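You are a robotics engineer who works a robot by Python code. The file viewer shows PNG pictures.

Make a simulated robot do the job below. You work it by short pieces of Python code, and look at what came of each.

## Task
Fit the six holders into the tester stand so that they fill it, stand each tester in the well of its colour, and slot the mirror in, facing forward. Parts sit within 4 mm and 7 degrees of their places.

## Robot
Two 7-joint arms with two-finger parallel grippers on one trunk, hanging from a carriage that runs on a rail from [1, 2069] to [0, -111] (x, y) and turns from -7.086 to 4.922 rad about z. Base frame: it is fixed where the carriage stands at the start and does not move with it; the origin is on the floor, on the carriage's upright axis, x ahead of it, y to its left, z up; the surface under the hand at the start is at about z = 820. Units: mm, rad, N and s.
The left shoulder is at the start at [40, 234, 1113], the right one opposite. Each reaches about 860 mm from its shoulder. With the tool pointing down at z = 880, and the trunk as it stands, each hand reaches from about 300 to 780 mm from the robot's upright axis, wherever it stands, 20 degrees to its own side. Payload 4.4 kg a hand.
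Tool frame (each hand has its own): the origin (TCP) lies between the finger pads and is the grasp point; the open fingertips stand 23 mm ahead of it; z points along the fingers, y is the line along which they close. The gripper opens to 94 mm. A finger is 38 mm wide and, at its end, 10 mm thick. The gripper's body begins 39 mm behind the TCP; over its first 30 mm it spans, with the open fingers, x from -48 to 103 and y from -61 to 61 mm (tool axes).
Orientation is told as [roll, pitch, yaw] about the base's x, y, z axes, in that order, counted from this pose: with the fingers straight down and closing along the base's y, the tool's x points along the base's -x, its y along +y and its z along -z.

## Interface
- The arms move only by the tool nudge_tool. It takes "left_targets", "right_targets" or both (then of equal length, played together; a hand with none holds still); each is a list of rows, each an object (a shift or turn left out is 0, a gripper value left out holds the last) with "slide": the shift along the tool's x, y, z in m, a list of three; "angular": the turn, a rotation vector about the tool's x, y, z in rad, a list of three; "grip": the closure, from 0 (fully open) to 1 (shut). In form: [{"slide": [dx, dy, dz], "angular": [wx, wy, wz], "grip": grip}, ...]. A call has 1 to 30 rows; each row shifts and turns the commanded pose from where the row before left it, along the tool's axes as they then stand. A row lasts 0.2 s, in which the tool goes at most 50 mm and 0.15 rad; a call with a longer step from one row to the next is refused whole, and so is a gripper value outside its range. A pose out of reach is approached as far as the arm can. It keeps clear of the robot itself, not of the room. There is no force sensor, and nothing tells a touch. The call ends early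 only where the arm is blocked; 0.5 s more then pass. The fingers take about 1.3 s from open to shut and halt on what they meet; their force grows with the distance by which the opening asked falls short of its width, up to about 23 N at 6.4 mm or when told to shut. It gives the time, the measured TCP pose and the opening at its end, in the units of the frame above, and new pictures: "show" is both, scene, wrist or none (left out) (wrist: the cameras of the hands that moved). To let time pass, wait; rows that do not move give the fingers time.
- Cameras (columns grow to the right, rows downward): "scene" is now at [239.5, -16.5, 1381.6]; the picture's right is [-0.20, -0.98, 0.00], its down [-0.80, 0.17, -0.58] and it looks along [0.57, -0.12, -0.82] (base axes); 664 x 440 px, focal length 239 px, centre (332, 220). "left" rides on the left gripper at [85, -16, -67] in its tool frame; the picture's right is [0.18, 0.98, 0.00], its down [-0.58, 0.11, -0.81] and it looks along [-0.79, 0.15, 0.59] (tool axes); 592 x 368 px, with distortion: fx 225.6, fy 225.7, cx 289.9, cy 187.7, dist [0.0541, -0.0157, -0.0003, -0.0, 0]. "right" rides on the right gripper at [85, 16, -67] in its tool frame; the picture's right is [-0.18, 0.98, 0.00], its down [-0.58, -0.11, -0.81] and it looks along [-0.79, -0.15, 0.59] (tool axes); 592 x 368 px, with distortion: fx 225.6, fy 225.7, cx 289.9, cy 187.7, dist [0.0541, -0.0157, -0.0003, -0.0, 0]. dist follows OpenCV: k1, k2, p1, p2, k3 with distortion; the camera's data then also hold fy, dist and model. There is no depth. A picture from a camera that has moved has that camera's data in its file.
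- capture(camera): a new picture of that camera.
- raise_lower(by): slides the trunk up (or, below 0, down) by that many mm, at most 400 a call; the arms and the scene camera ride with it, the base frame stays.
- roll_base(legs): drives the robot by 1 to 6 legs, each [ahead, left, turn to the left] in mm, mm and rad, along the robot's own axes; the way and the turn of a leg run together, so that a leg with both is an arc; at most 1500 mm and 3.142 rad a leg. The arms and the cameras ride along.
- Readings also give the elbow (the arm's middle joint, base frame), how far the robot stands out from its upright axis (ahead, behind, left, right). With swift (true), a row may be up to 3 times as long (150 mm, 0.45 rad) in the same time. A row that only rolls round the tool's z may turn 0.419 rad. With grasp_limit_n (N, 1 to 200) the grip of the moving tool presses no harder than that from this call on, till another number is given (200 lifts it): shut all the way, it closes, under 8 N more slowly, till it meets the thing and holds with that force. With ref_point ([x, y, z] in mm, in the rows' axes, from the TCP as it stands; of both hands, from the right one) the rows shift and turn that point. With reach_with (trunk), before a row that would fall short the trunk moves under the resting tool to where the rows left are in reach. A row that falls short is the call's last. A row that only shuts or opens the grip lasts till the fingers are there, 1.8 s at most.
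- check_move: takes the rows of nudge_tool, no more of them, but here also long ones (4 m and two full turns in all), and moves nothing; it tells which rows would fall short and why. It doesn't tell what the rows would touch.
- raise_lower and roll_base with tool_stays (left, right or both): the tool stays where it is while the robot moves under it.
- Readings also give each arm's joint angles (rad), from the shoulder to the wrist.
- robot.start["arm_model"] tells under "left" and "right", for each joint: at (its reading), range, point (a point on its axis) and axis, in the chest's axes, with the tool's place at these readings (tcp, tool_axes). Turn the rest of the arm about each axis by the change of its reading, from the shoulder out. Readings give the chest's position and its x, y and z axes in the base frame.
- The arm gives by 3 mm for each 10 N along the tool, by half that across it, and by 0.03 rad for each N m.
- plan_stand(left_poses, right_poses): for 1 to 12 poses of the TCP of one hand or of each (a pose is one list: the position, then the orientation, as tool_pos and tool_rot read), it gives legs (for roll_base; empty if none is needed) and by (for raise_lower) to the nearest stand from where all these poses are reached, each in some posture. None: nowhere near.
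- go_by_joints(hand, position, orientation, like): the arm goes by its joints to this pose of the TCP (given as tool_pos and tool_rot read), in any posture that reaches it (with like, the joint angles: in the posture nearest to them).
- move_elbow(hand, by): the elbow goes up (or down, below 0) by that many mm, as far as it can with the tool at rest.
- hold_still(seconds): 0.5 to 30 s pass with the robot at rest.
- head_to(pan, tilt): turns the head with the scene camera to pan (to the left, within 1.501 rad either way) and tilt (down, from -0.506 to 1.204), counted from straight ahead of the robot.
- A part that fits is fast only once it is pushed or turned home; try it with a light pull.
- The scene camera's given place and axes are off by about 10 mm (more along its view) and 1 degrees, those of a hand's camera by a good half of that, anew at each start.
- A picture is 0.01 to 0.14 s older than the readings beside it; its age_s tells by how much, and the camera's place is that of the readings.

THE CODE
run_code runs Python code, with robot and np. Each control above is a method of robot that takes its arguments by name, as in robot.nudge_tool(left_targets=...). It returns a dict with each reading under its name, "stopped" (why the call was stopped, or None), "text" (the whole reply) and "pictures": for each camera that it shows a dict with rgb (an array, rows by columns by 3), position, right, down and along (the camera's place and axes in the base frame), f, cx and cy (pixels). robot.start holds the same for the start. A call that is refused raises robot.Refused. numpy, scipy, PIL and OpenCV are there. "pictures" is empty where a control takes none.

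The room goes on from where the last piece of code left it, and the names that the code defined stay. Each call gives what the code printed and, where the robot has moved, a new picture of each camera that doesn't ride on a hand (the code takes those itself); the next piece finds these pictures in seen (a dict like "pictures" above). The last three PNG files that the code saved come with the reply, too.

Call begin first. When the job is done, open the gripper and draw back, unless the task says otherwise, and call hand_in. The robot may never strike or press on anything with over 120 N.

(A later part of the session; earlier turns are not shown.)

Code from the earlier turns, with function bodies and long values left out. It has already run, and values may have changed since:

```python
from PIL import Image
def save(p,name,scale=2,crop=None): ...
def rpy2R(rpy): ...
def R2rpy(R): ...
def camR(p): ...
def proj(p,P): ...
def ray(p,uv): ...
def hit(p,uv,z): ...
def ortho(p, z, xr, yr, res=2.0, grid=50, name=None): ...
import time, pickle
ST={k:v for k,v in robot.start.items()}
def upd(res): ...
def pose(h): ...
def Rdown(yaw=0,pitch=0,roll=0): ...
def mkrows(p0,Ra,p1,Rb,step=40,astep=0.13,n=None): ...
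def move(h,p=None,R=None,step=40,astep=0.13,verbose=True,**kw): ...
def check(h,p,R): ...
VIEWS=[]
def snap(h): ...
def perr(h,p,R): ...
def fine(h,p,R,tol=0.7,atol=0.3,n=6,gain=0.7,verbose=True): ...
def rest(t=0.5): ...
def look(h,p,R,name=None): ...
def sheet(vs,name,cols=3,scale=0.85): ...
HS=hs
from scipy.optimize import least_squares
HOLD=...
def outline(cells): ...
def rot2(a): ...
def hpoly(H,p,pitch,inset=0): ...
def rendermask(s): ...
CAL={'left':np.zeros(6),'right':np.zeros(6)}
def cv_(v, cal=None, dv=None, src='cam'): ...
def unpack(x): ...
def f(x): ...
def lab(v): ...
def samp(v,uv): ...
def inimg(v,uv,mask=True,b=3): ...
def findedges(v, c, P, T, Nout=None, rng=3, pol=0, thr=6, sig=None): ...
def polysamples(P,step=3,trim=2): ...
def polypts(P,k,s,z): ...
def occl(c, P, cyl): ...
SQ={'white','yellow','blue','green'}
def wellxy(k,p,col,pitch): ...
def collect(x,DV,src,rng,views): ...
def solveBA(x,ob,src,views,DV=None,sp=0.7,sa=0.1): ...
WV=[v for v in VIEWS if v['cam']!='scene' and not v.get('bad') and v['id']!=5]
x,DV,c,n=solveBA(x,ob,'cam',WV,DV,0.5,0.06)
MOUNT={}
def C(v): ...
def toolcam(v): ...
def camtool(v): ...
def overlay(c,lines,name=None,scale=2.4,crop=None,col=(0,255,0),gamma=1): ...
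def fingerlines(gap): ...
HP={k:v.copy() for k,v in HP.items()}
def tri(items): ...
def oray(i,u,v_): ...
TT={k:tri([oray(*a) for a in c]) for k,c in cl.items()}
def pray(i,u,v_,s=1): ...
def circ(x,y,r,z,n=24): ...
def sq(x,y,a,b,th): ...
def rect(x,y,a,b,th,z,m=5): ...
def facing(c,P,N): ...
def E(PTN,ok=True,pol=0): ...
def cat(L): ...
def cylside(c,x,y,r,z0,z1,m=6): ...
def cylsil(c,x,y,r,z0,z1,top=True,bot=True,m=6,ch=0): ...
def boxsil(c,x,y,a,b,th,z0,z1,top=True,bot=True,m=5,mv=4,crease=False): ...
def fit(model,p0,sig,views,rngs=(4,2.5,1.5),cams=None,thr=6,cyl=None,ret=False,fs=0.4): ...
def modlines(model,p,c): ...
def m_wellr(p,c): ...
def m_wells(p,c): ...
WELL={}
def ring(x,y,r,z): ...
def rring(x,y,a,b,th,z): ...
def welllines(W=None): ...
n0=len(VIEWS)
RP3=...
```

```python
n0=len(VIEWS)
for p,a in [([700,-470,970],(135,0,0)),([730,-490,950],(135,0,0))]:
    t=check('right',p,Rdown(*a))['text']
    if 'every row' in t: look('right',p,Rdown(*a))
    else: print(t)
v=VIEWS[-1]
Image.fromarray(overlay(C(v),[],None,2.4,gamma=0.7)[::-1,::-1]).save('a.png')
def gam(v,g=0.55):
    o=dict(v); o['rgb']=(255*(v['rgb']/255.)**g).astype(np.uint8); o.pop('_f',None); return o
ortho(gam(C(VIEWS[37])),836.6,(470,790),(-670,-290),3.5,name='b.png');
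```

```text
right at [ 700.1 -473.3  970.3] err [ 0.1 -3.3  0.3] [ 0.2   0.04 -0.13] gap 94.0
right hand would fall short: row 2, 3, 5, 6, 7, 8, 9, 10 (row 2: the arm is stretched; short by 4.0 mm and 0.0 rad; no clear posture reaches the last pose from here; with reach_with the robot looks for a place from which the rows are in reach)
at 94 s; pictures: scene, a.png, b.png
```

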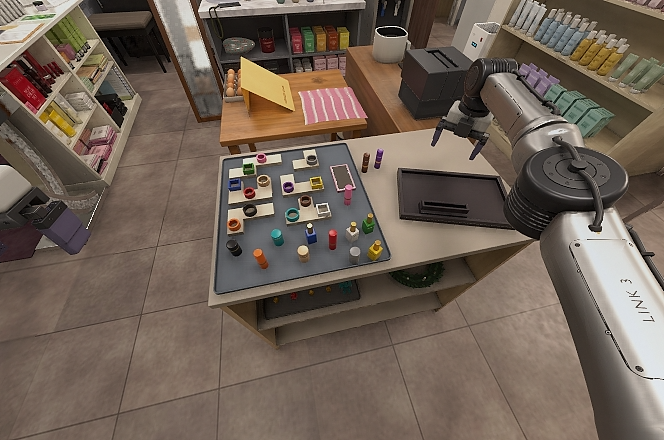

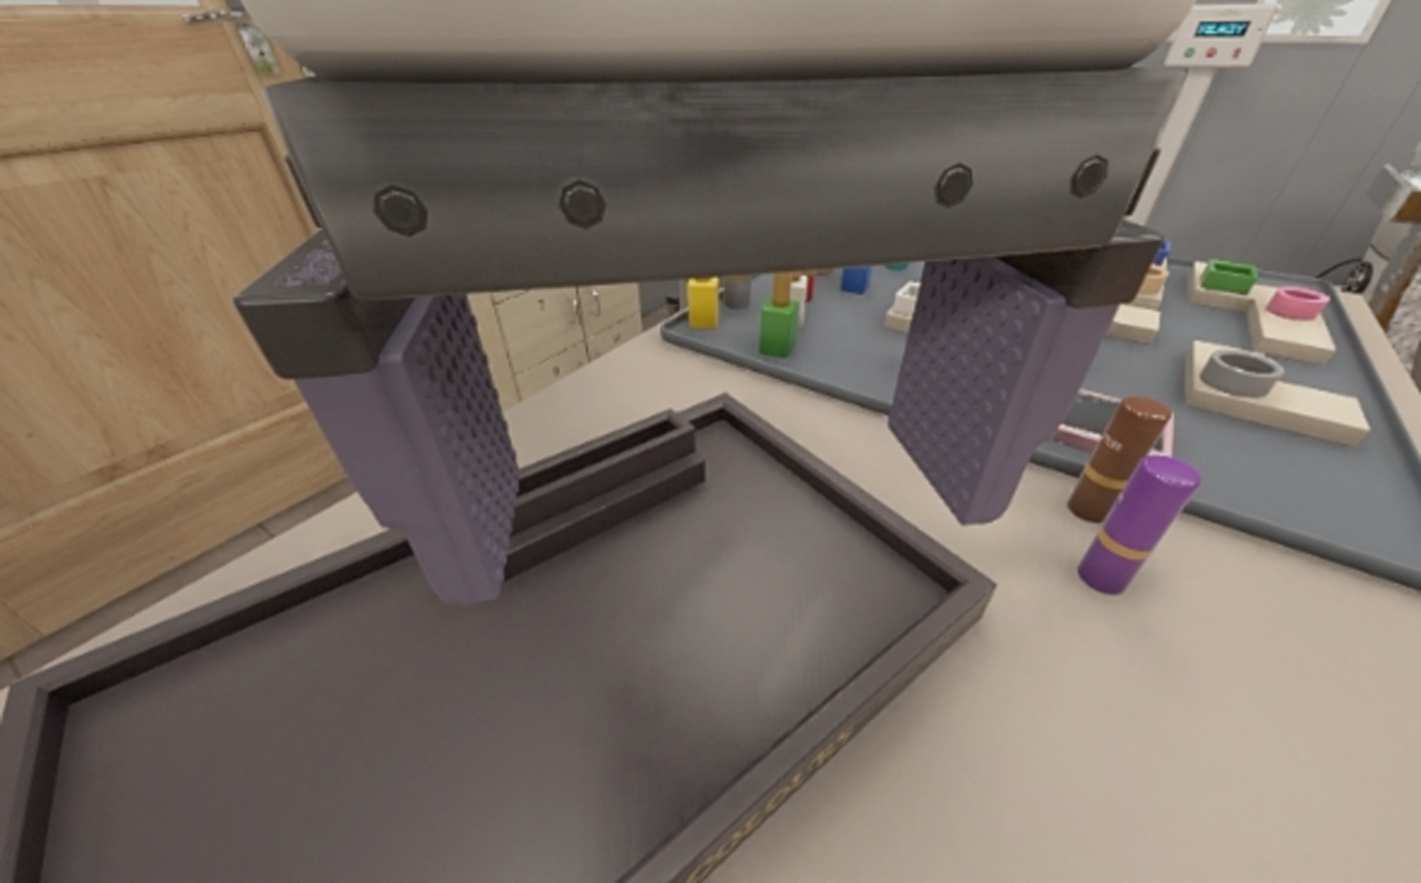

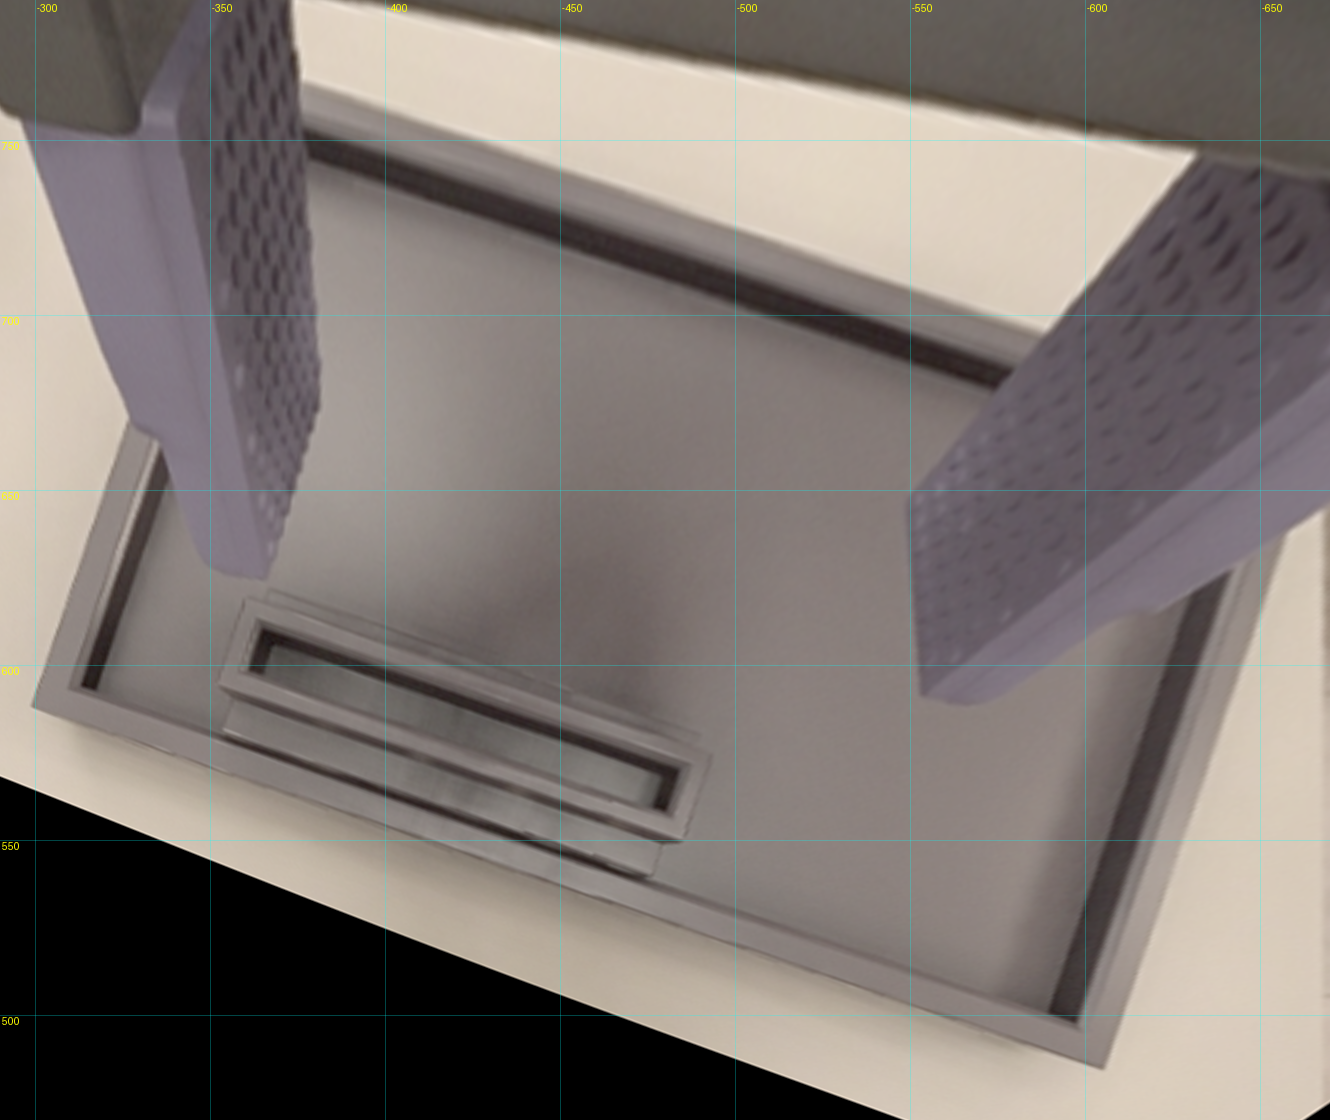

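```python
def G_(v):
    if '_g' not in v:
        o=gam({k:v[k] for k in v if k not in('_f',)}); v['_g']=o
    return v['_g']
SV=[VIEWS[i] for i in [1,5,15,16,17,18,21,25,30]+list(range(34,43))]
SVg=[G_(v) for v in SV]
def m_out(p,c):
    x,y,th,A,B,zt,z0=p; return boxsil(c,x,y,A,B,np.radians(th),z0,zt,m=14,mv=2)
p,info=fit(m_out,[628,-483,-18.55,193,319,840,821],[5,5,1,5,5,5,5],SVg,rngs=(8,5,3,1.5),thr=15); print(p,info); POUT=p
def m_in(p,c):
    x,y,th,a,b,zc,zf=p; t=rect(x,y,a,b,np.radians(th),zc,14); bb=rect(x,y,a,b,np.radians(th),zf,14); f=facing(c,t[0],t[2])<-0.2
    return [E(t,f,-1),E(bb,f,1)]
p,info=fit(m_in,[*POUT[:3],POUT[3]-23,POUT[4]-23,POUT[5]-3,POUT[6]+5],[2,2,.5,4,4,4,4],SVg,rngs=(4,3,1.5),thr=6); print(p,info); PIN=p
ims=[overlay(C(G_(VIEWS[i])),modlines(m_in,PIN,C(VIEWS[i]))+modlines(m_out,POUT,C(VIEWS[i])),None,2.5,(0,0,592,240)) for i in (37,42)]
sheet(ims,'a.png',1,1)
```

```text
[ 624.602 -481.747  -18.794  187.658  314.485  843.738  820.059] {'n': 521, 'nv': 18, 'med': 0.18, 'inl': 0.89, 'sd': array([0.05, 0.06, 0.02, 0.12, 0.15, 0.09, 0.15])}
[ 624.602 -481.684  -18.846  167.814  294.196  841.989  832.188] {'n': 666, 'nv': 18, 'med': 0.26, 'inl': 0.86, 'sd': array([0.08, 0.05, 0.03, 0.28, 0.2 , 0.13, 0.14])}
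at 94 s; pictures: a.png
```

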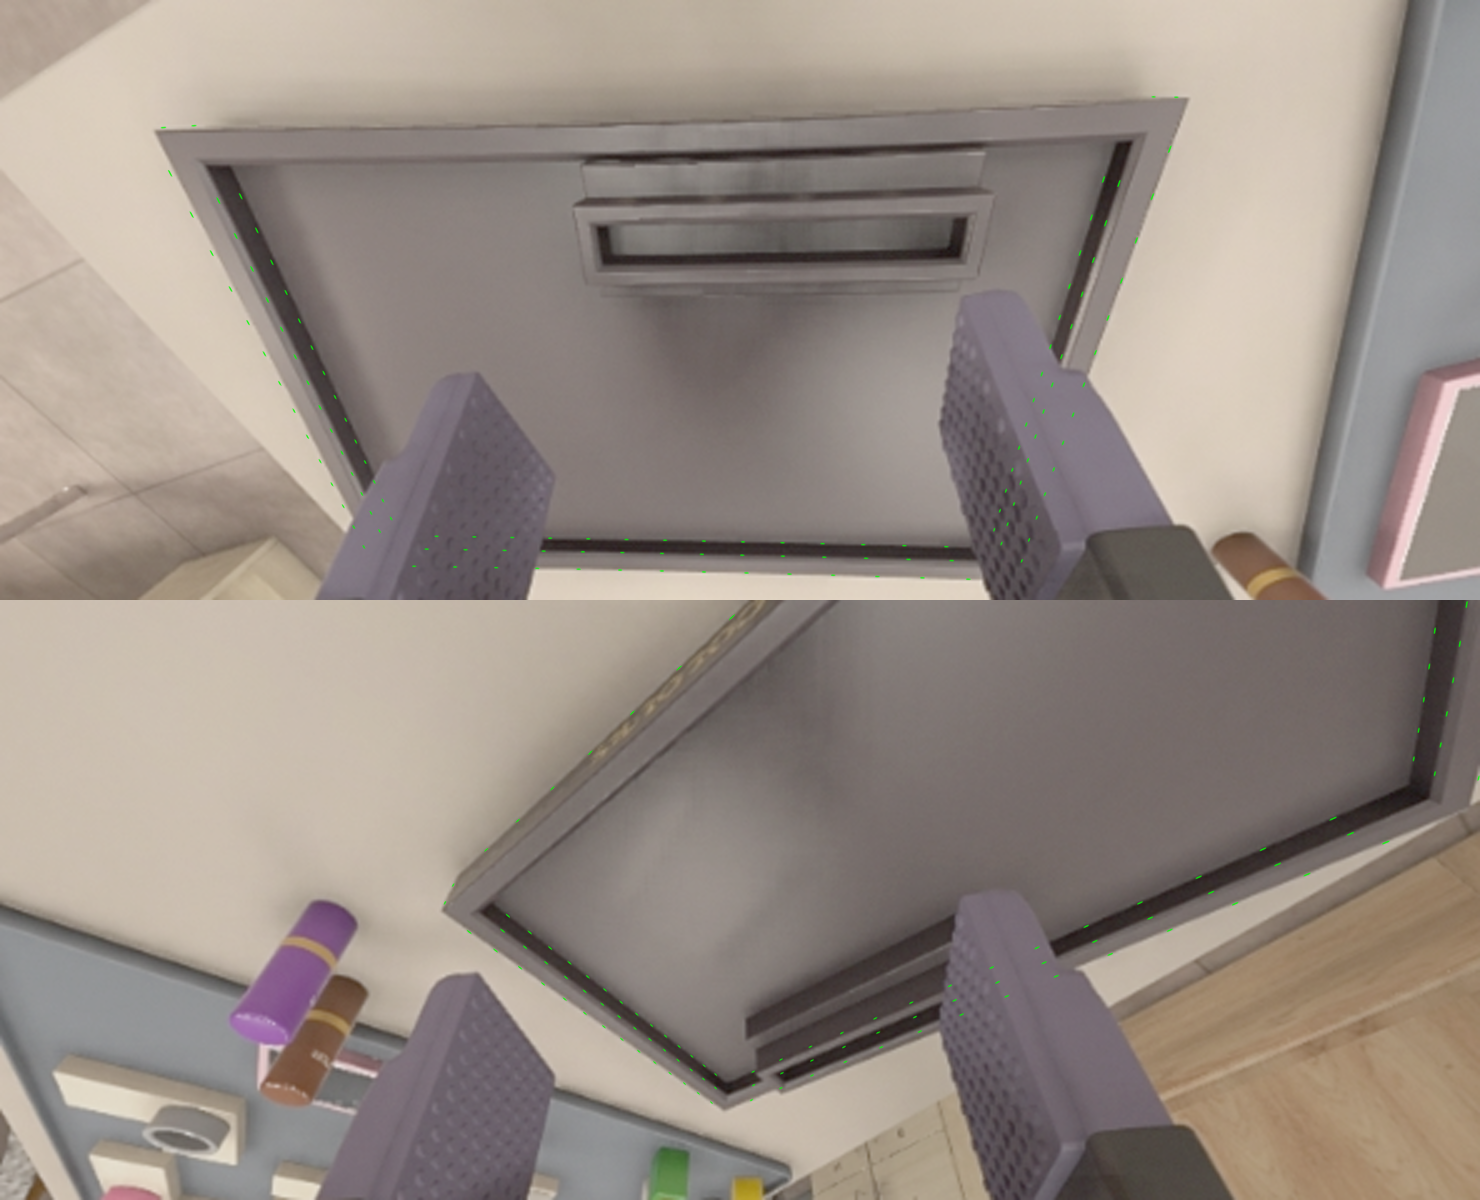

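```python
SC=np.array([624.6,-481.72]); STH=np.radians(-18.81); ZF=832.1; ZR=843.8; PITCH=42.0
def s2w(a,b): return SC+rot2(STH)@[a,b]
def cellw(i,j): return s2w((i-1.5)*42,(j-3)*42)
# block is row 0, j=3..5
def m_blk(p,c):
    da,db,a,b,zt,ca,cb,zc=p; x,y=s2w(-63+da,42+db)
    L=[]
    t=rect(x,y,a,b,STH,zt,10);bb=rect(x,y,a,b,STH,ZF,10); f=facing(c,t[0],t[2])>0.25; notback=(t[2][:,:2]@rot2(STH)[:,0])>-0.5
    L+=[E(t,f&notback,1),E(bb,f&notback,-1)]
    t=rect(x,y,ca,cb,STH,zc,10);bb=rect(x,y,ca,cb,STH,zt,10); f=facing(c,t[0],t[2])>0.25; lng=np.abs(t[2][:,:2]@rot2(STH)[:,0])>0.5
    L+=[E(t,f,1),E(bb,f&lng,-1)]
    return L
PB,info=fit(m_blk,[0,0,41,125,844,24,125,858],[1,1,2,2,2,3,3,4],SVg,rngs=(3,2,1.5),thr=4); print(PB,info)
def m_slot(p,c):
    da,db,a,b,zt,zb=p; x,y=s2w(-63+da,42+db)
    t=rect(x,y,a,b,STH,zt,10);bb=rect(x,y,a,b,STH,zb,10); f=facing(c,t[0],t[2])<-0.1
    D=c['position']-bb[0]; q=((bb[0]+D*((zt-zb)/D[:,2:3]))[:,:2]-[x,y])@rot2(STH); vis=(np.abs(q)<[a/2-0.3,b/2-0.3]).all(1)
    return [E(t,f,-1),E(bb,f&vis,1)]
PS,info=fit(m_slot,[0,0,12,113,856,844],[1,1,2,3,3,4],SVg,rngs=(3,2,1.5),thr=4); print(PS,info)
def blklines():
    x,y=s2w(-63+PB[0],42+PB[1]); x2,y2=s2w(-63+PS[0],42+PS[1])
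    return [rring(x,y,PB[2],PB[3],STH,PB[4]),rring(x,y,PB[5],PB[6],STH,PB[7]),(rring(x2,y2,PS[2],PS[3],STH,PS[4]),(255,0,0)),(rring(x2,y2,PS[2],PS[3],STH,PS[5]),(0,0,255))]
def around(v,P,w=90,h=60):
    u=np.nan_to_num(proj(C(v),np.array(P))).round().astype(int); H,W=v['rgb'].shape[:2]
    x0=int(np.clip(u[0]-w,0,W-2*w));y0=int(np.clip(u[1]-h,0,H-2*h)); return (x0,y0,x0+2*w,y0+2*h)
ims=[overlay(C(G_(VIEWS[i])),blklines(),None,3.6,around(VIEWS[i],[*s2w(-63,42),850],100,70)) for i in (37,38,35,41)]
sheet(ims,'a.png',2,1)
def m_mir(p,c):
    x,y,th,a,b,zt,z0=p; return boxsil(c,x,y,a,b,np.radians(th),z0,zt,m=8,mv=1)
PM,info=fit(m_mir,[764,-178,0,110,56,832,824],[3,3,1,4,4,3,3],WV+VIEWS[34:43],rngs=(4,2,1.5),thr=10); print(PM,info)
ims=[overlay(C(VIEWS[i]),[rring(PM[0],PM[1],PM[3],PM[4],np.radians(PM[2]),z) for z in PM[5:7]],None,4,around(VIEWS[i],[*PM[:2],830],90,60)) for i in (25,34,20,37)]
sheet(ims,'b.png',2,1)
```

```text
[  0.083   0.118  40.774 125.373 846.761  22.826 123.088 862.91 ] {'n': 452, 'nv': 14, 'med': 0.2, 'inl': 0.92, 'sd': array([0.07, 0.06, 0.29, 0.16, 0.1 , 0.2 , 0.26, 0.14])}
[ -0.122   0.582  12.974 112.043 861.604 847.195] {'n': 423, 'nv': 17, 'med': 0.24, 'inl': 0.89, 'sd': array([0.06, 0.04, 0.17, 0.14, 0.12, 0.16])}
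[ 766.891 -179.417    0.32   107.884   51.435  833.461  828.174] {'n': 536, 'nv': 30, 'med': 0.24, 'inl': 0.79, 'sd': array([0.08, 0.06, 0.09, 0.19, 0.15, 0.13, 0.14])}
at 94 s; pictures: a.png, b.png
```

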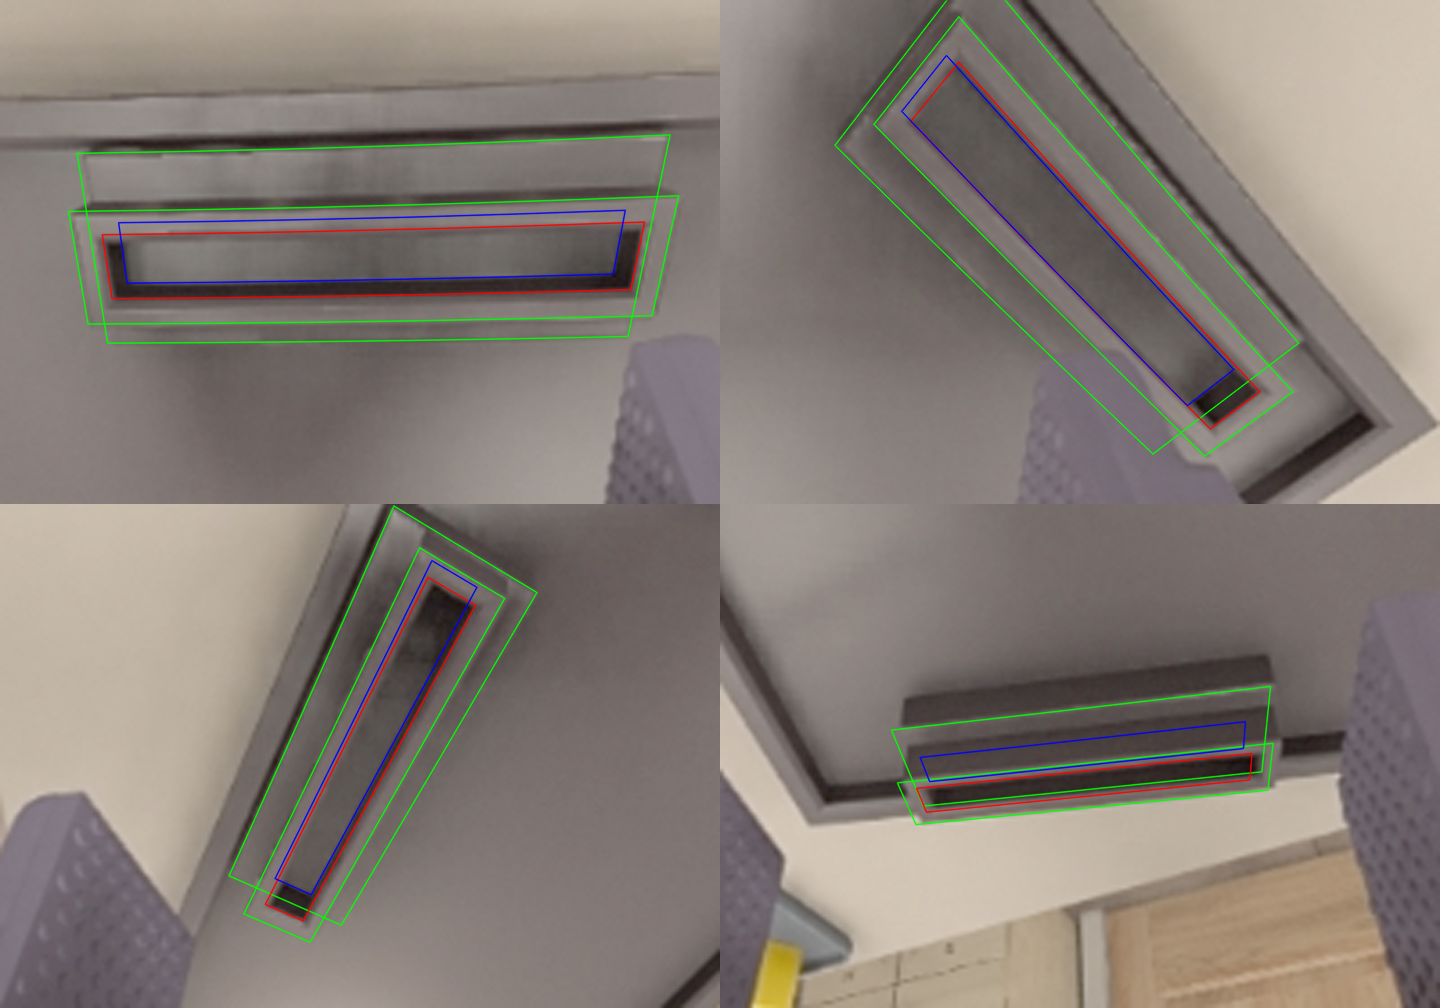

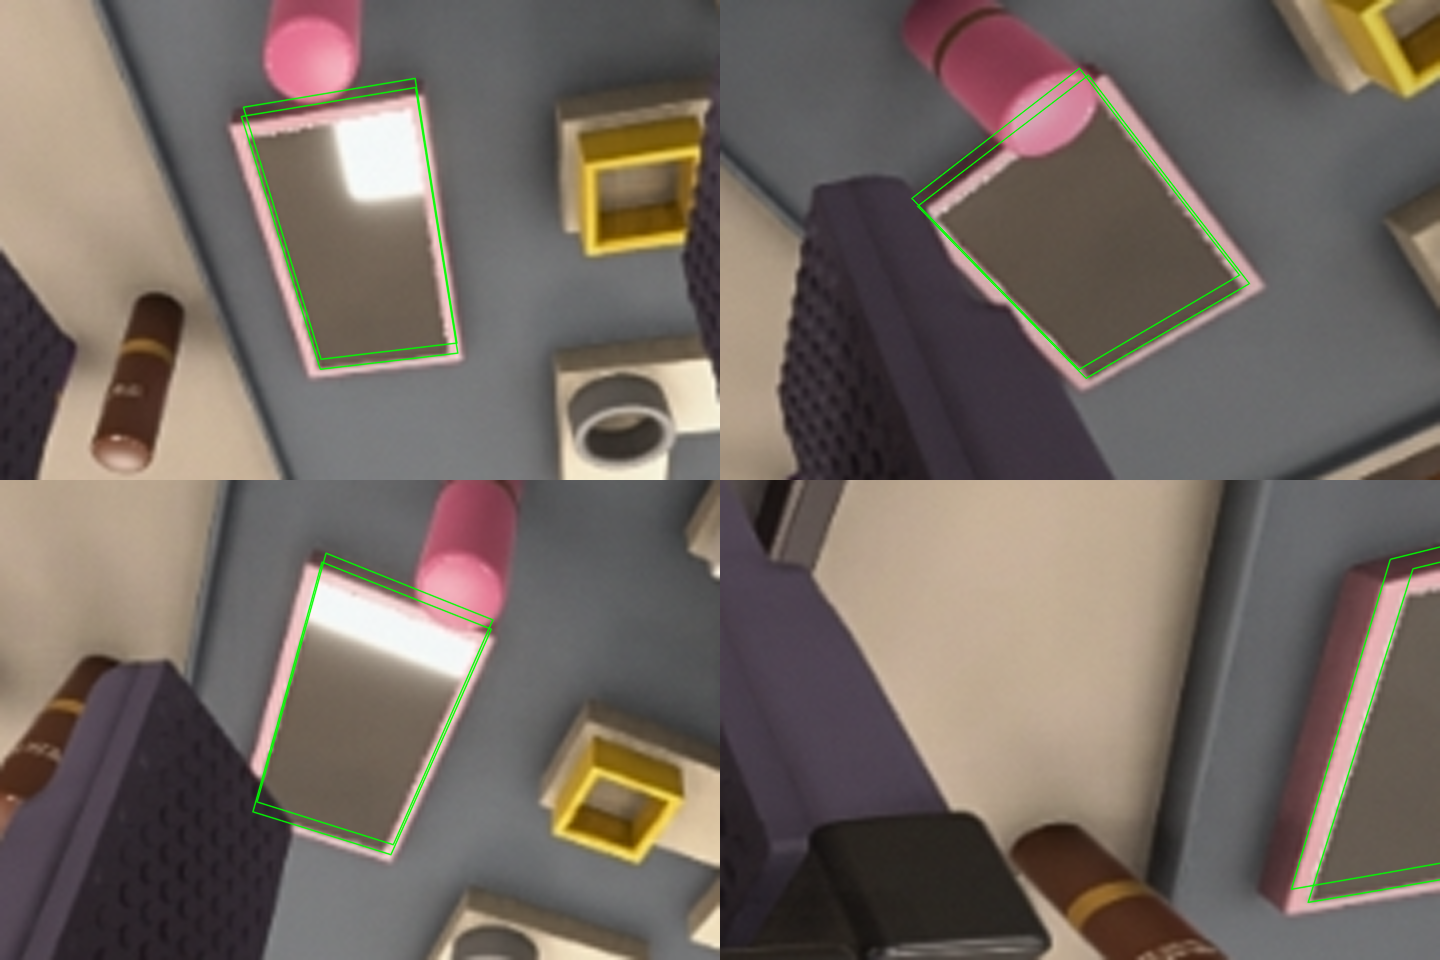

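```python
def fitview(v,model,rngs=(5,3,1.5),sp=1.5,sa=0.1,thr=5,dv0=None,cyl=None,img=None):
    # solve the view's own pose error against a fixed world model(c)
    d=np.zeros(6) if dv0 is None else dv0.copy(); sig=np.array([sp]*3+[sa]*3); img=img or v
    for rng in rngs:
        c=cv_(v,None,d); P,T,N,ok,pol=cat(model(c))
        o,uv,n,G=findedges(img,c,P,T,N,rng,pol,thr); o&=ok
        if cyl: o&=~occl(c,P,cyl)
        P=P[o];uv=uv[o];n=n[o]
        if len(P)<8: return d,dict(n=len(P))
        def res(q,raw=False):
            e=np.nan_to_num(((proj(cv_(v,None,q*sig),P)-uv)*n).sum(1))
            if raw: return e
            return np.r_[np.sign(e)*np.sqrt(np.log1p((e/max(0.4,rng/4))**2)),q]
        so=least_squares(res,d/sig,max_nfev=30); d=so.x*sig
    e=res(so.x,True)
    return d,dict(n=len(e),med=round(float(np.median(np.abs(e))),2),inl=round(float((np.abs(e)<0.7).mean()),2),sd=(np.sqrt(np.diag(np.linalg.inv(so.jac.T@so.jac)))*sig)[:3].round(2))
def standmodel(c): return m_out(POUT,c)+m_in(PIN,c)+m_blk(PB,c)+m_slot(PS,c)
for v in SV:
    d,info=fitview(v,standmodel,img=G_(v))
    print(v['id'],v['tp'].round(),np.degrees(R2rpy(v['tR'])).round(),d.round(2),(v['tR'].T@d[:3]).round(2),info,DV.get(v['id'],np.zeros(3))[:3].round(2))
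```

```text
1 [ 432. -391. 1157.] [-0. -0.  0.] [-0.6   1.25  0.33  0.02  0.03 -0.02] [ 0.6   1.25 -0.33] {'n': 192, 'med': 0.14, 'inl': 0.98, 'sd': array([0.48, 0.67, 0.45])} [-0.26  0.36  0.1 ]
5 [ 579. -450.  962.] [ -0.  15. -15.] [ 0.73  0.28 -0.03 -0.13  0.13 -0.05] [-0.63  0.46 -0.14] {'n': 151, 'med': 0.12, 'inl': 1.0, 'sd': array([0.19, 0.21, 0.12])} [0. 0. 0.]
15 [ 541. -298. 1040.] [ 0. 10. 10.] [ 1.12  1.44 -0.   -0.1   0.04 -0.09] [-1.33  1.23 -0.23] {'n': 145, 'med': 0.11, 'inl': 0.99, 'sd': array([0.36, 0.33, 0.37])} [0.41 0.31 0.37]
16 [ 538. -152. 1063.] [ 0. 10. 10.] [ 0.72 -0.84 -0.91  0.05 -0.08  0.03] [-0.71 -0.96  0.8 ] {'n': 130, 'med': 0.12, 'inl': 0.96, 'sd': array([0.48, 0.42, 0.61])} [ 0.44  0.06 -0.29]
17 [ 482. -101. 1019.] [-0. 10. 10.] [-0.86  0.43 -0.12  0.03 -0.02 -0.02] [0.74 0.57 0.25] {'n': 96, 'med': 0.09, 'inl': 1.0, 'sd': array([0.58, 0.66, 0.81])} [-0.39  0.16 -0.13]
18 [558. -60. 998.] [-0. 20. 10.] [-0.06  0.25  0.25  0.02  0.01  0.03] [ 0.1   0.25 -0.23] {'n': 78, 'med': 0.08, 'inl': 0.97, 'sd': array([0.58, 0.58, 0.61])} [-0.04  0.15  0.26]
21 [ 560. -225.  998.] [-0. 10. 55.] [ 0.06 -0.58 -0.33 -0.    0.01 -0.01] [ 0.38 -0.38  0.4 ] {'n': 12, 'med': 0.14, 'inl': 1.0, 'sd': array([0.57, 0.48, 0.69])} [ 0.18 -0.38 -0.18]
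25 [ 662. -160.  990.] [ 0. 10. -0.] [ 0.06  0.14 -0.44  0.01 -0.01  0.01] [-0.13  0.14  0.43] {'n': 74, 'med': 0.07, 'inl': 1.0, 'sd': array([0.49, 0.4 , 0.47])} [-0.12  0.18 -0.59]
30 [ 618. -103.  999.] [ 0. 28.  0.] [-0.36 -1.07  0.64 -0.06 -0.04 -0.02] [ 0.62 -1.07 -0.4 ] {'n': 91, 'med': 0.07, 'inl': 0.99, 'sd': array([0.56, 0.45, 0.63])} [ 0.34 -0.98 -0.39]
34 [ 559. -250. 1028.] [  0.  10. -40.] [ 0.15 -0.81 -0.59  0.01  0.   -0.04] [-0.73 -0.53  0.47] {'n': 120, 'med': 0.09, 'inl': 1.0, 'sd': array([0.44, 0.45, 0.59])} [0. 0. 0.]
35 [ 601. -381.  982.] [ -0.  15. -70.] [ 0.22  0.35 -0.46 -0.12  0.06 -0.07] [0.13 0.33 0.51] {'n': 91, 'med': 0.18, 'inl': 0.93, 'sd': array([0.4 , 0.33, 0.42])} [0. 0. 0.]
36 [ 541. -431.  982.] [ -0.  15. -10.] [ 0.39  0.65  0.22 -0.05  0.08 -0.05] [-0.21  0.71 -0.28] {'n': 129, 'med': 0.12, 'inl': 0.98, 'sd': array([0.22, 0.32, 0.21])} [0. 0. 0.]
37 [ 599. -440.  957.] [  0.  20. -10.] [ 0.21  0.43  0.74 -0.15  0.18 -0.11] [ 0.13  0.46 -0.74] {'n': 136, 'med': 0.1, 'inl': 1.0, 'sd': array([0.2 , 0.18, 0.12])} [0. 0. 0.]
38 [ 620. -497.  981.] [-0. 15. 30.] [ 0.01 -0.22  0.26 -0.04  0.   -0.08] [ 0.17 -0.19 -0.23] {'n': 105, 'med': 0.08, 'inl': 0.92, 'sd': array([0.37, 0.43, 0.15])} [0. 0. 0.]
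39 [ 619. -520.  979.] [-0. 15. 80.] [ 0.37 -0.51 -1.12  0.21 -0.13  0.09] [ 0.12 -0.46  1.19] {'n': 147, 'med': 0.14, 'inl': 0.97, 'sd': array([0.35, 0.27, 0.2 ])} [0. 0. 0.]
40 [ 660. -473. 1000.] [ -0.  15. 140.] [ 0.94  0.38  0.61  0.04 -0.04  0.05] [ 0.61 -0.9  -0.46] {'n': 156, 'med': 0.14, 'inl': 0.92, 'sd': array([0.39, 0.47, 0.18])} [0. 0. 0.]
41 [ 690. -457.  982.] [ -0.  -0. 163.] [ 0.7   2.62  0.94 -0.05  0.05  0.02] [-0.09 -2.71 -0.93] {'n': 161, 'med': 0.12, 'inl': 0.98, 'sd': array([0.29, 0.34, 0.19])} [0. 0. 0.]
42 [ 700. -474.  970.] [ -0.  -0. 135.] [ 0.25  0.15  0.27 -0.01  0.03  0.02] [ 0.08 -0.28 -0.27] {'n': 132, 'med': 0.08, 'inl': 0.95, 'sd': array([0.36, 0.41, 0.24])} [0. 0. 0.]
at 94 s; pictures: none, as the robot has not moved
```

```python
for v in SV:
    if v['id'] not in DV: DV[v['id']]=fitview(v,standmodel,img=G_(v),sp=1.0,sa=0.06)[0]
AV=WV+[VIEWS[5]]+VIEWS[34:43]
def m_mir(p,c):
    x,y,th,a,b,zt,z0=p; th=np.radians(th); t=rect(x,y,a,b,th,zt,8); bb=rect(x,y,a,b,th,z0,8)
    return [E(t,True,1),E(bb,facing(c,bb[0],bb[2])>0.4,0)]
PM,info=fit(m_mir,[767,-179,0,110,56,834,824],[3,3,1,4,4,3,3],AV,rngs=(3,2,1.5),thr=10); print(PM,info)
ZM=824.0
TK={}
for k in TT: TK[k]='sq' if k in SQ else 'big' if k in('teal','black','tan','grey') else 'small'
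def m_cyl(p,c):
    x,y,r,z0,z1=p; return cylsil(c,x,y,r,z0,z1,m=8,ch=1.0)
def m_bot(p,c):
    x,y,th,a,z0,z1,r,z2=p; th=np.radians(th)
    B=boxsil(c,x,y,a,a,th,z0,z1,m=4); 
    B=[(P,T,N,ok&~occl(c,P,[(x,y,r+1.5,z1,z2)]),pol) for P,T,N,ok,pol in B]
    return B+cylsil(c,x,y,r,z1,z2,bot=False,m=5,ch=0.5)
TEST={}
th0={'blue':0,'white':25,'green':10,'yellow':35}
for k in TT:
    x,y,z=TT[k]; z0=820 if k in('brown','purple') else ZM
    cyl=[(*TT[j][:2],17 if j in SQ else 13,820,TT[j][2]) for j in TT if j!=k]
    if k in SQ: 
        best=None
        p,info=fit(m_bot,[x,y,th0[k],22,z0,z0+40,6.5,z],[2,2,10,2,1,5,1,2],AV,rngs=(4,3,2,1.5),thr=10,cyl=cyl)
    else: p,info=fit(m_cyl,[x,y,12 if TK[k]=='big' else 9.5,z0,z],[2,2,1,1,2],AV,rngs=(3,2,1.5),thr=10,cyl=cyl)
    TEST[k]=p; print(k,p.round(1),info)
```

```text
[ 770.643 -180.873    0.057  110.005   57.988  832.895  823.593] {'n': 716, 'nv': 31, 'med': 0.13, 'inl': 0.97, 'sd': array([0.06, 0.04, 0.07, 0.1 , 0.07, 0.06, 0.12])}
black [573.3 143.2  12.7 824.  867.2] {'n': 558, 'nv': 20, 'med': 0.16, 'inl': 0.95, 'sd': array([0.03, 0.05, 0.02, 0.11, 0.1 ])}
orange [521.4  77.1   9.8 824.3 892.4] {'n': 482, 'nv': 16, 'med': 0.2, 'inl': 0.97, 'sd': array([0.03, 0.04, 0.03, 0.12, 0.1 ])}
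teal [580.3  36.1  12.5 823.6 867.1] {'n': 656, 'nv': 28, 'med': 0.21, 'inl': 0.9, 'sd': array([0.03, 0.03, 0.03, 0.12, 0.09])}
tan [520.5 -21.9  12.8 824.7 867.2] {'n': 461, 'nv': 20, 'med': 0.21, 'inl': 0.97, 'sd': array([0.03, 0.03, 0.02, 0.26, 0.11])}
blue [569.5 -47.8   8.3  22.8 823.7 863.    6.3 890.9] {'n': 798, 'nv': 28, 'med': 0.29, 'inl': 0.85, 'sd': array([0.02, 0.03, 0.25, 0.05, 0.16, 0.23, 0.03, 0.09])}
red [537.6 -97.8   9.7 823.8 891.9] {'n': 551, 'nv': 22, 'med': 0.25, 'inl': 0.94, 'sd': array([0.02, 0.03, 0.02, 0.15, 0.1 ])}
white [ 552.7 -152.9   22.5   23.2  823.9  862.6    6.5  890.8] {'n': 638, 'nv': 21, 'med': 0.26, 'inl': 0.87, 'sd': array([0.03, 0.03, 0.27, 0.06, 0.18, 0.17, 0.03, 0.1 ])}
green [ 568.6 -200.8   10.5   22.8  823.9  862.7    6.5  890.9] {'n': 539, 'nv': 22, 'med': 0.27, 'inl': 0.89, 'sd': array([0.03, 0.05, 0.38, 0.08, 0.16, 0.2 , 0.03, 0.09])}
grey [ 491.4 -142.    12.8  824.   866.9] {'n': 217, 'nv': 15, 'med': 0.28, 'inl': 0.9, 'sd': array([0.04, 0.06, 0.04, 0.28, 0.13])}
yellow [ 490.6 -194.    30.6   23.1  823.9  862.6    6.6  891. ] {'n': 441, 'nv': 16, 'med': 0.27, 'inl': 0.9, 'sd': array([0.03, 0.04, 0.32, 0.06, 0.17, 0.16, 0.04, 0.12])}
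pink [ 671.7 -171.8    9.8  824.   892.3] {'n': 730, 'nv': 29, 'med': 0.19, 'inl': 0.94, 'sd': array([0.04, 0.04, 0.03, 0.11, 0.08])}
brown [ 794.9 -261.5    9.5  820.2  888.4] {'n': 588, 'nv': 24, 'med': 0.14, 'inl': 0.98, 'sd': array([0.05, 0.04, 0.03, 0.08, 0.07])}
purple [ 804.8 -308.6    9.6  820.3  885.8] {'n': 491, 'nv': 23, 'med': 0.16, 'inl': 0.93, 'sd': array([0.05, 0.04, 0.03, 0.09, 0.13])}
at 94 s; pictures: none, as the robot has not moved
```

```python
def rotc(c,k):
    i,j=c
    for _ in range(k%4): i,j=-j,i
    return i,j
free={(i,j) for i in range(4) for j in range(7)}-{(0,3),(0,4),(0,5)}
sols=[]
def rec(free,left,pl):
    if not free: sols.append(dict(pl)); return
    c0=min(free)
    for k in left:
        for r_ in range(4):
            cs=[rotc(c,r_) for c in HOLD[k]['cells']]; m=min(cs); o=(c0[0]-m[0],c0[1]-m[1])
            cs={(a+o[0],b+o[1]) for a,b in cs}
            if cs<=free: rec(free-cs,left-{k},pl+[(k,(r_,o))])
rec(free,set(HOLD),[])
print(len(sols))
def show(s):
    g=[['####     ']*7 for _ in range(4)]
    for k,(r_,o) in s.items():
        for c in HOLD[k]['cells']:
            a,b=rotc(c,r_); w=[n for n,cc in HOLD[k]['wells'].items() if cc==c]
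            g[a+o[0]][b+o[1]]=(k+(':'+w[0] if w else '')).ljust(9)
    for i in(3,2,1,0): print(' '.join(g[i][::-1]))
    print({k:v[0]*90 for k,v in s.items()})
for s in sols: show(s); print()
ims=[ortho(h_,0,(-1200,1000),(-1600,1800),0.2) for h_ in (HS[0],HS[3])]
ortho(HS[0],0,(-1200,1000),(-1600,1800),0.35,grid=200,name='a.png');ortho(HS[3],0,(-1200,1000),(-1600,1800),0.35,grid=200,name='b.png');
```

```text
1
V         V:grey    L1        L1:black  L1        U:tan     U        
T:teal    V         L1:orange N         N:pink    N         U:red    
T         T:brown   N         N:green   L2        U:blue    U        
T:white   ####      ####      ####      L2:purple L2        L2:yellow
{'L2': 0, 'T': 270, 'U': 90, 'N': 0, 'L1': 0, 'V': 90}
at 94 s; pictures: a.png, b.png
```

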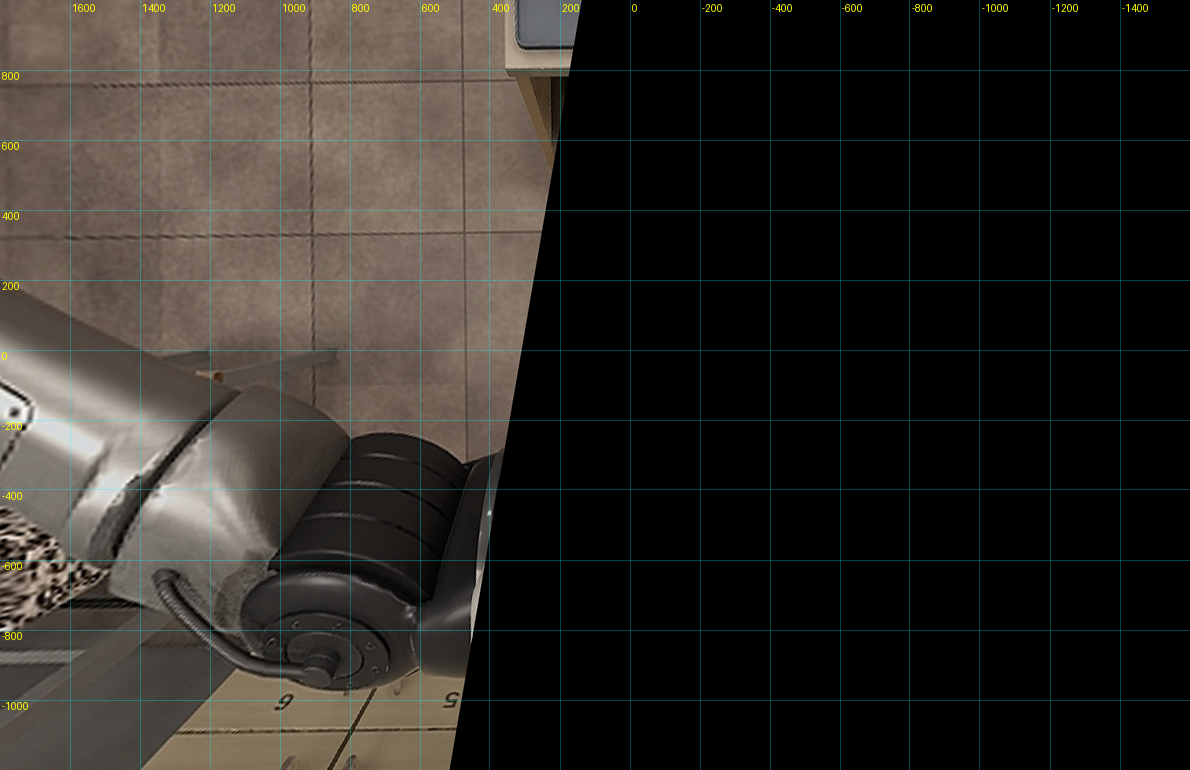

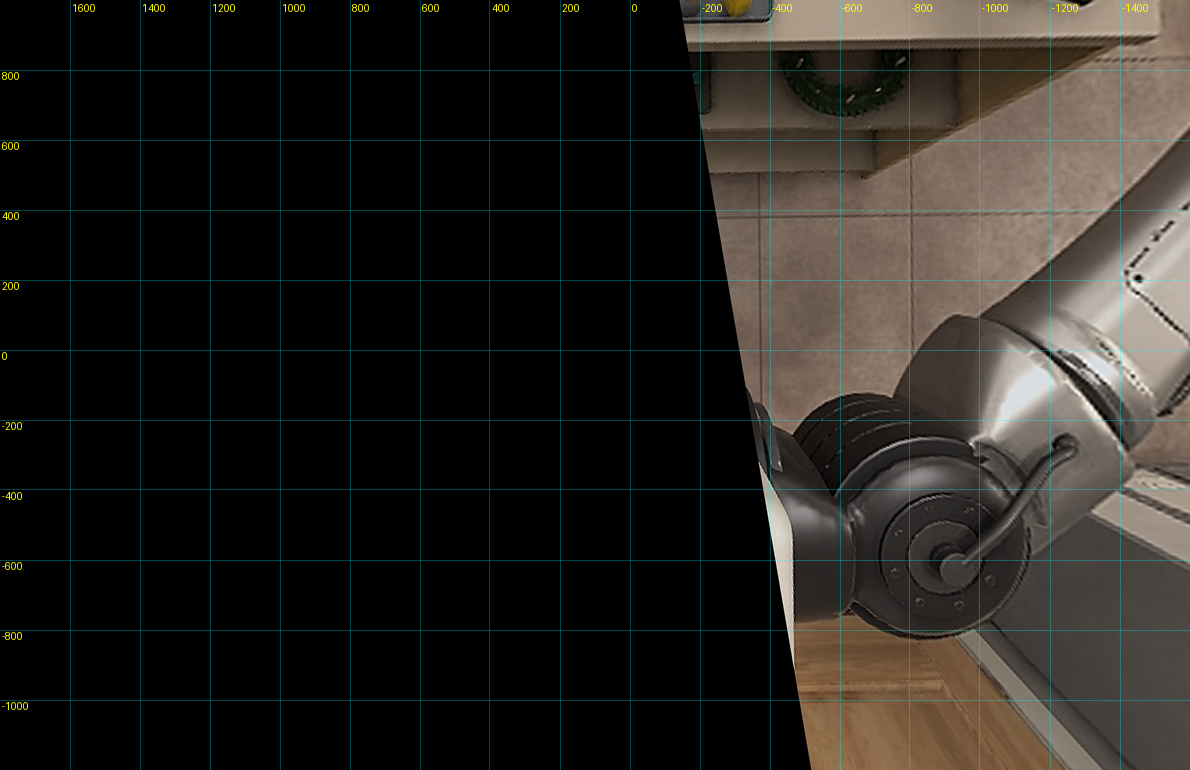

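```python
SOL=sols[0]
pickle.dump(dict(CAL=CAL,MOUNT=MOUNT,HP=HP,TEST=TEST,SOL=SOL,PM=PM),open('state.pkl','wb'))
move('right',[600,-300,1040],Rdown(0,0))
print(robot.plan_stand(right_poses=[[854.7,104.2,862,0,0,0],[854.7,-98,862,0,0,0],[604,-608,870,0,0,0],[854.7,104.2,950,0,0,0]])['text'])
ims=[ortho(C(VIEWS[i]),0,(-1200,400),(-800,1600),0.3) for i in (26,27,41,42)]
ortho(C(VIEWS[26]),0,(-1400,400),(-800,2000),0.4,grid=200,name='a.png');ortho(C(VIEWS[41]),0,(-1400,400),(-1200,1600),0.4,grid=200,name='b.png');
```

```text
right at [ 600.4 -298.2 1038.2] err [ 0.4  1.8 -1.8] [-0.4   0.17  0.  ] gap 94.0
legs: [[0.0, 0.0, 1.047]]
by: 0.0
at 99 s; pictures: scene, a.png, b.png
```

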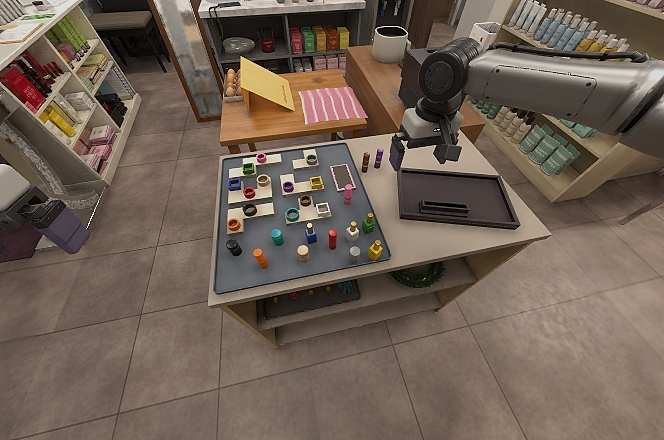

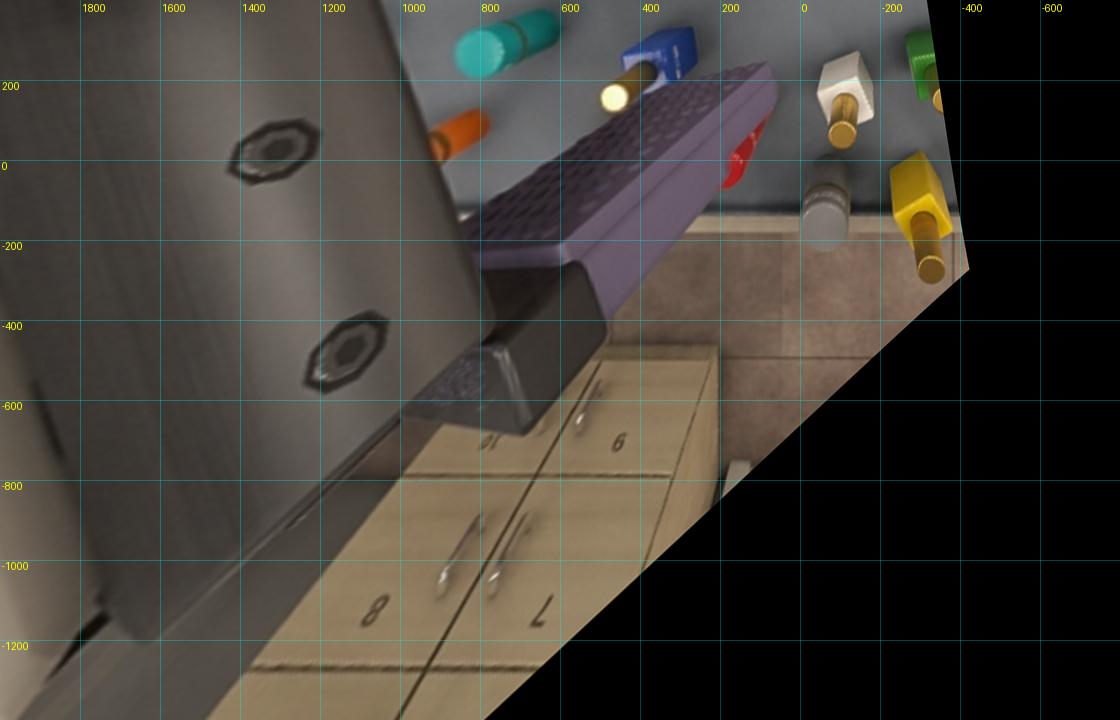

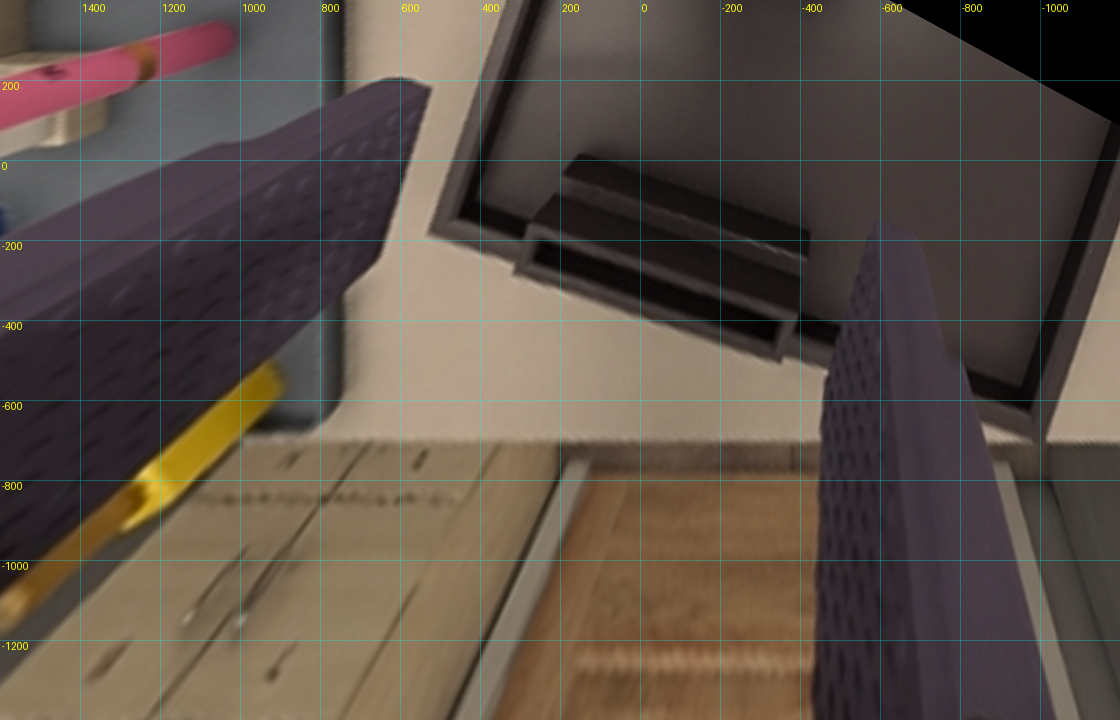

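```python
move('left',[560,140,1140],Rdown(0,0))
print(ST['left_elbow'],ST['stands out'])
res=upd(robot.roll_base(legs=[[0,0,1.047]],tool_stays='right'))
print(res['text'])
```

```text
left at [ 559.2  145.4 1140.4] err [-0.8  5.4  0.4] [ 0.23  0.06 -0.  ] gap 94.1
[354.5, 390.3, 1247.1] [655.0, 94.0, 466.0, 538.0]
t: 105.1
left_tool_pos: [413.9, 402.9, 1137.3]
left_tool_rot: [0.002, 0.001, 0.522]
left_finger_gap: 94.1
left_joint angles: [1.99, 0.515, -1.682, 1.478, 1.923, -1.703, 0.967]
left_elbow: [112.7, 514.5, 1248.4]
right_tool_pos: [600.4, -300.0, 1037.4]
right_tool_rot: [-0.002, -0.003, 0.002]
right_finger_gap: 94.0
right_joint angles: [2.382, 1.602, -2.11, 1.852, 1.621, -1.84, 0.784]
right_elbow: [359.6, -499.5, 1112.9]
trunk travel left (down, up): [-249.0, 521.0]
robot x, y, heading: [-1.8, 0.9, 0.519]
stands out: [614.0, 94.0, 465.0, 671.0]
chest position: [1.1, 0.3, 1111.5]
chest axes: [[0.8676, 0.4973, 0.0], [-0.4973, 0.8676, 0.0], [0.0, 0.0, 1.0]]
head pan, tilt: [-0.204, 0.955]
cut short: leg 1
at 105 s; pictures: scene
```

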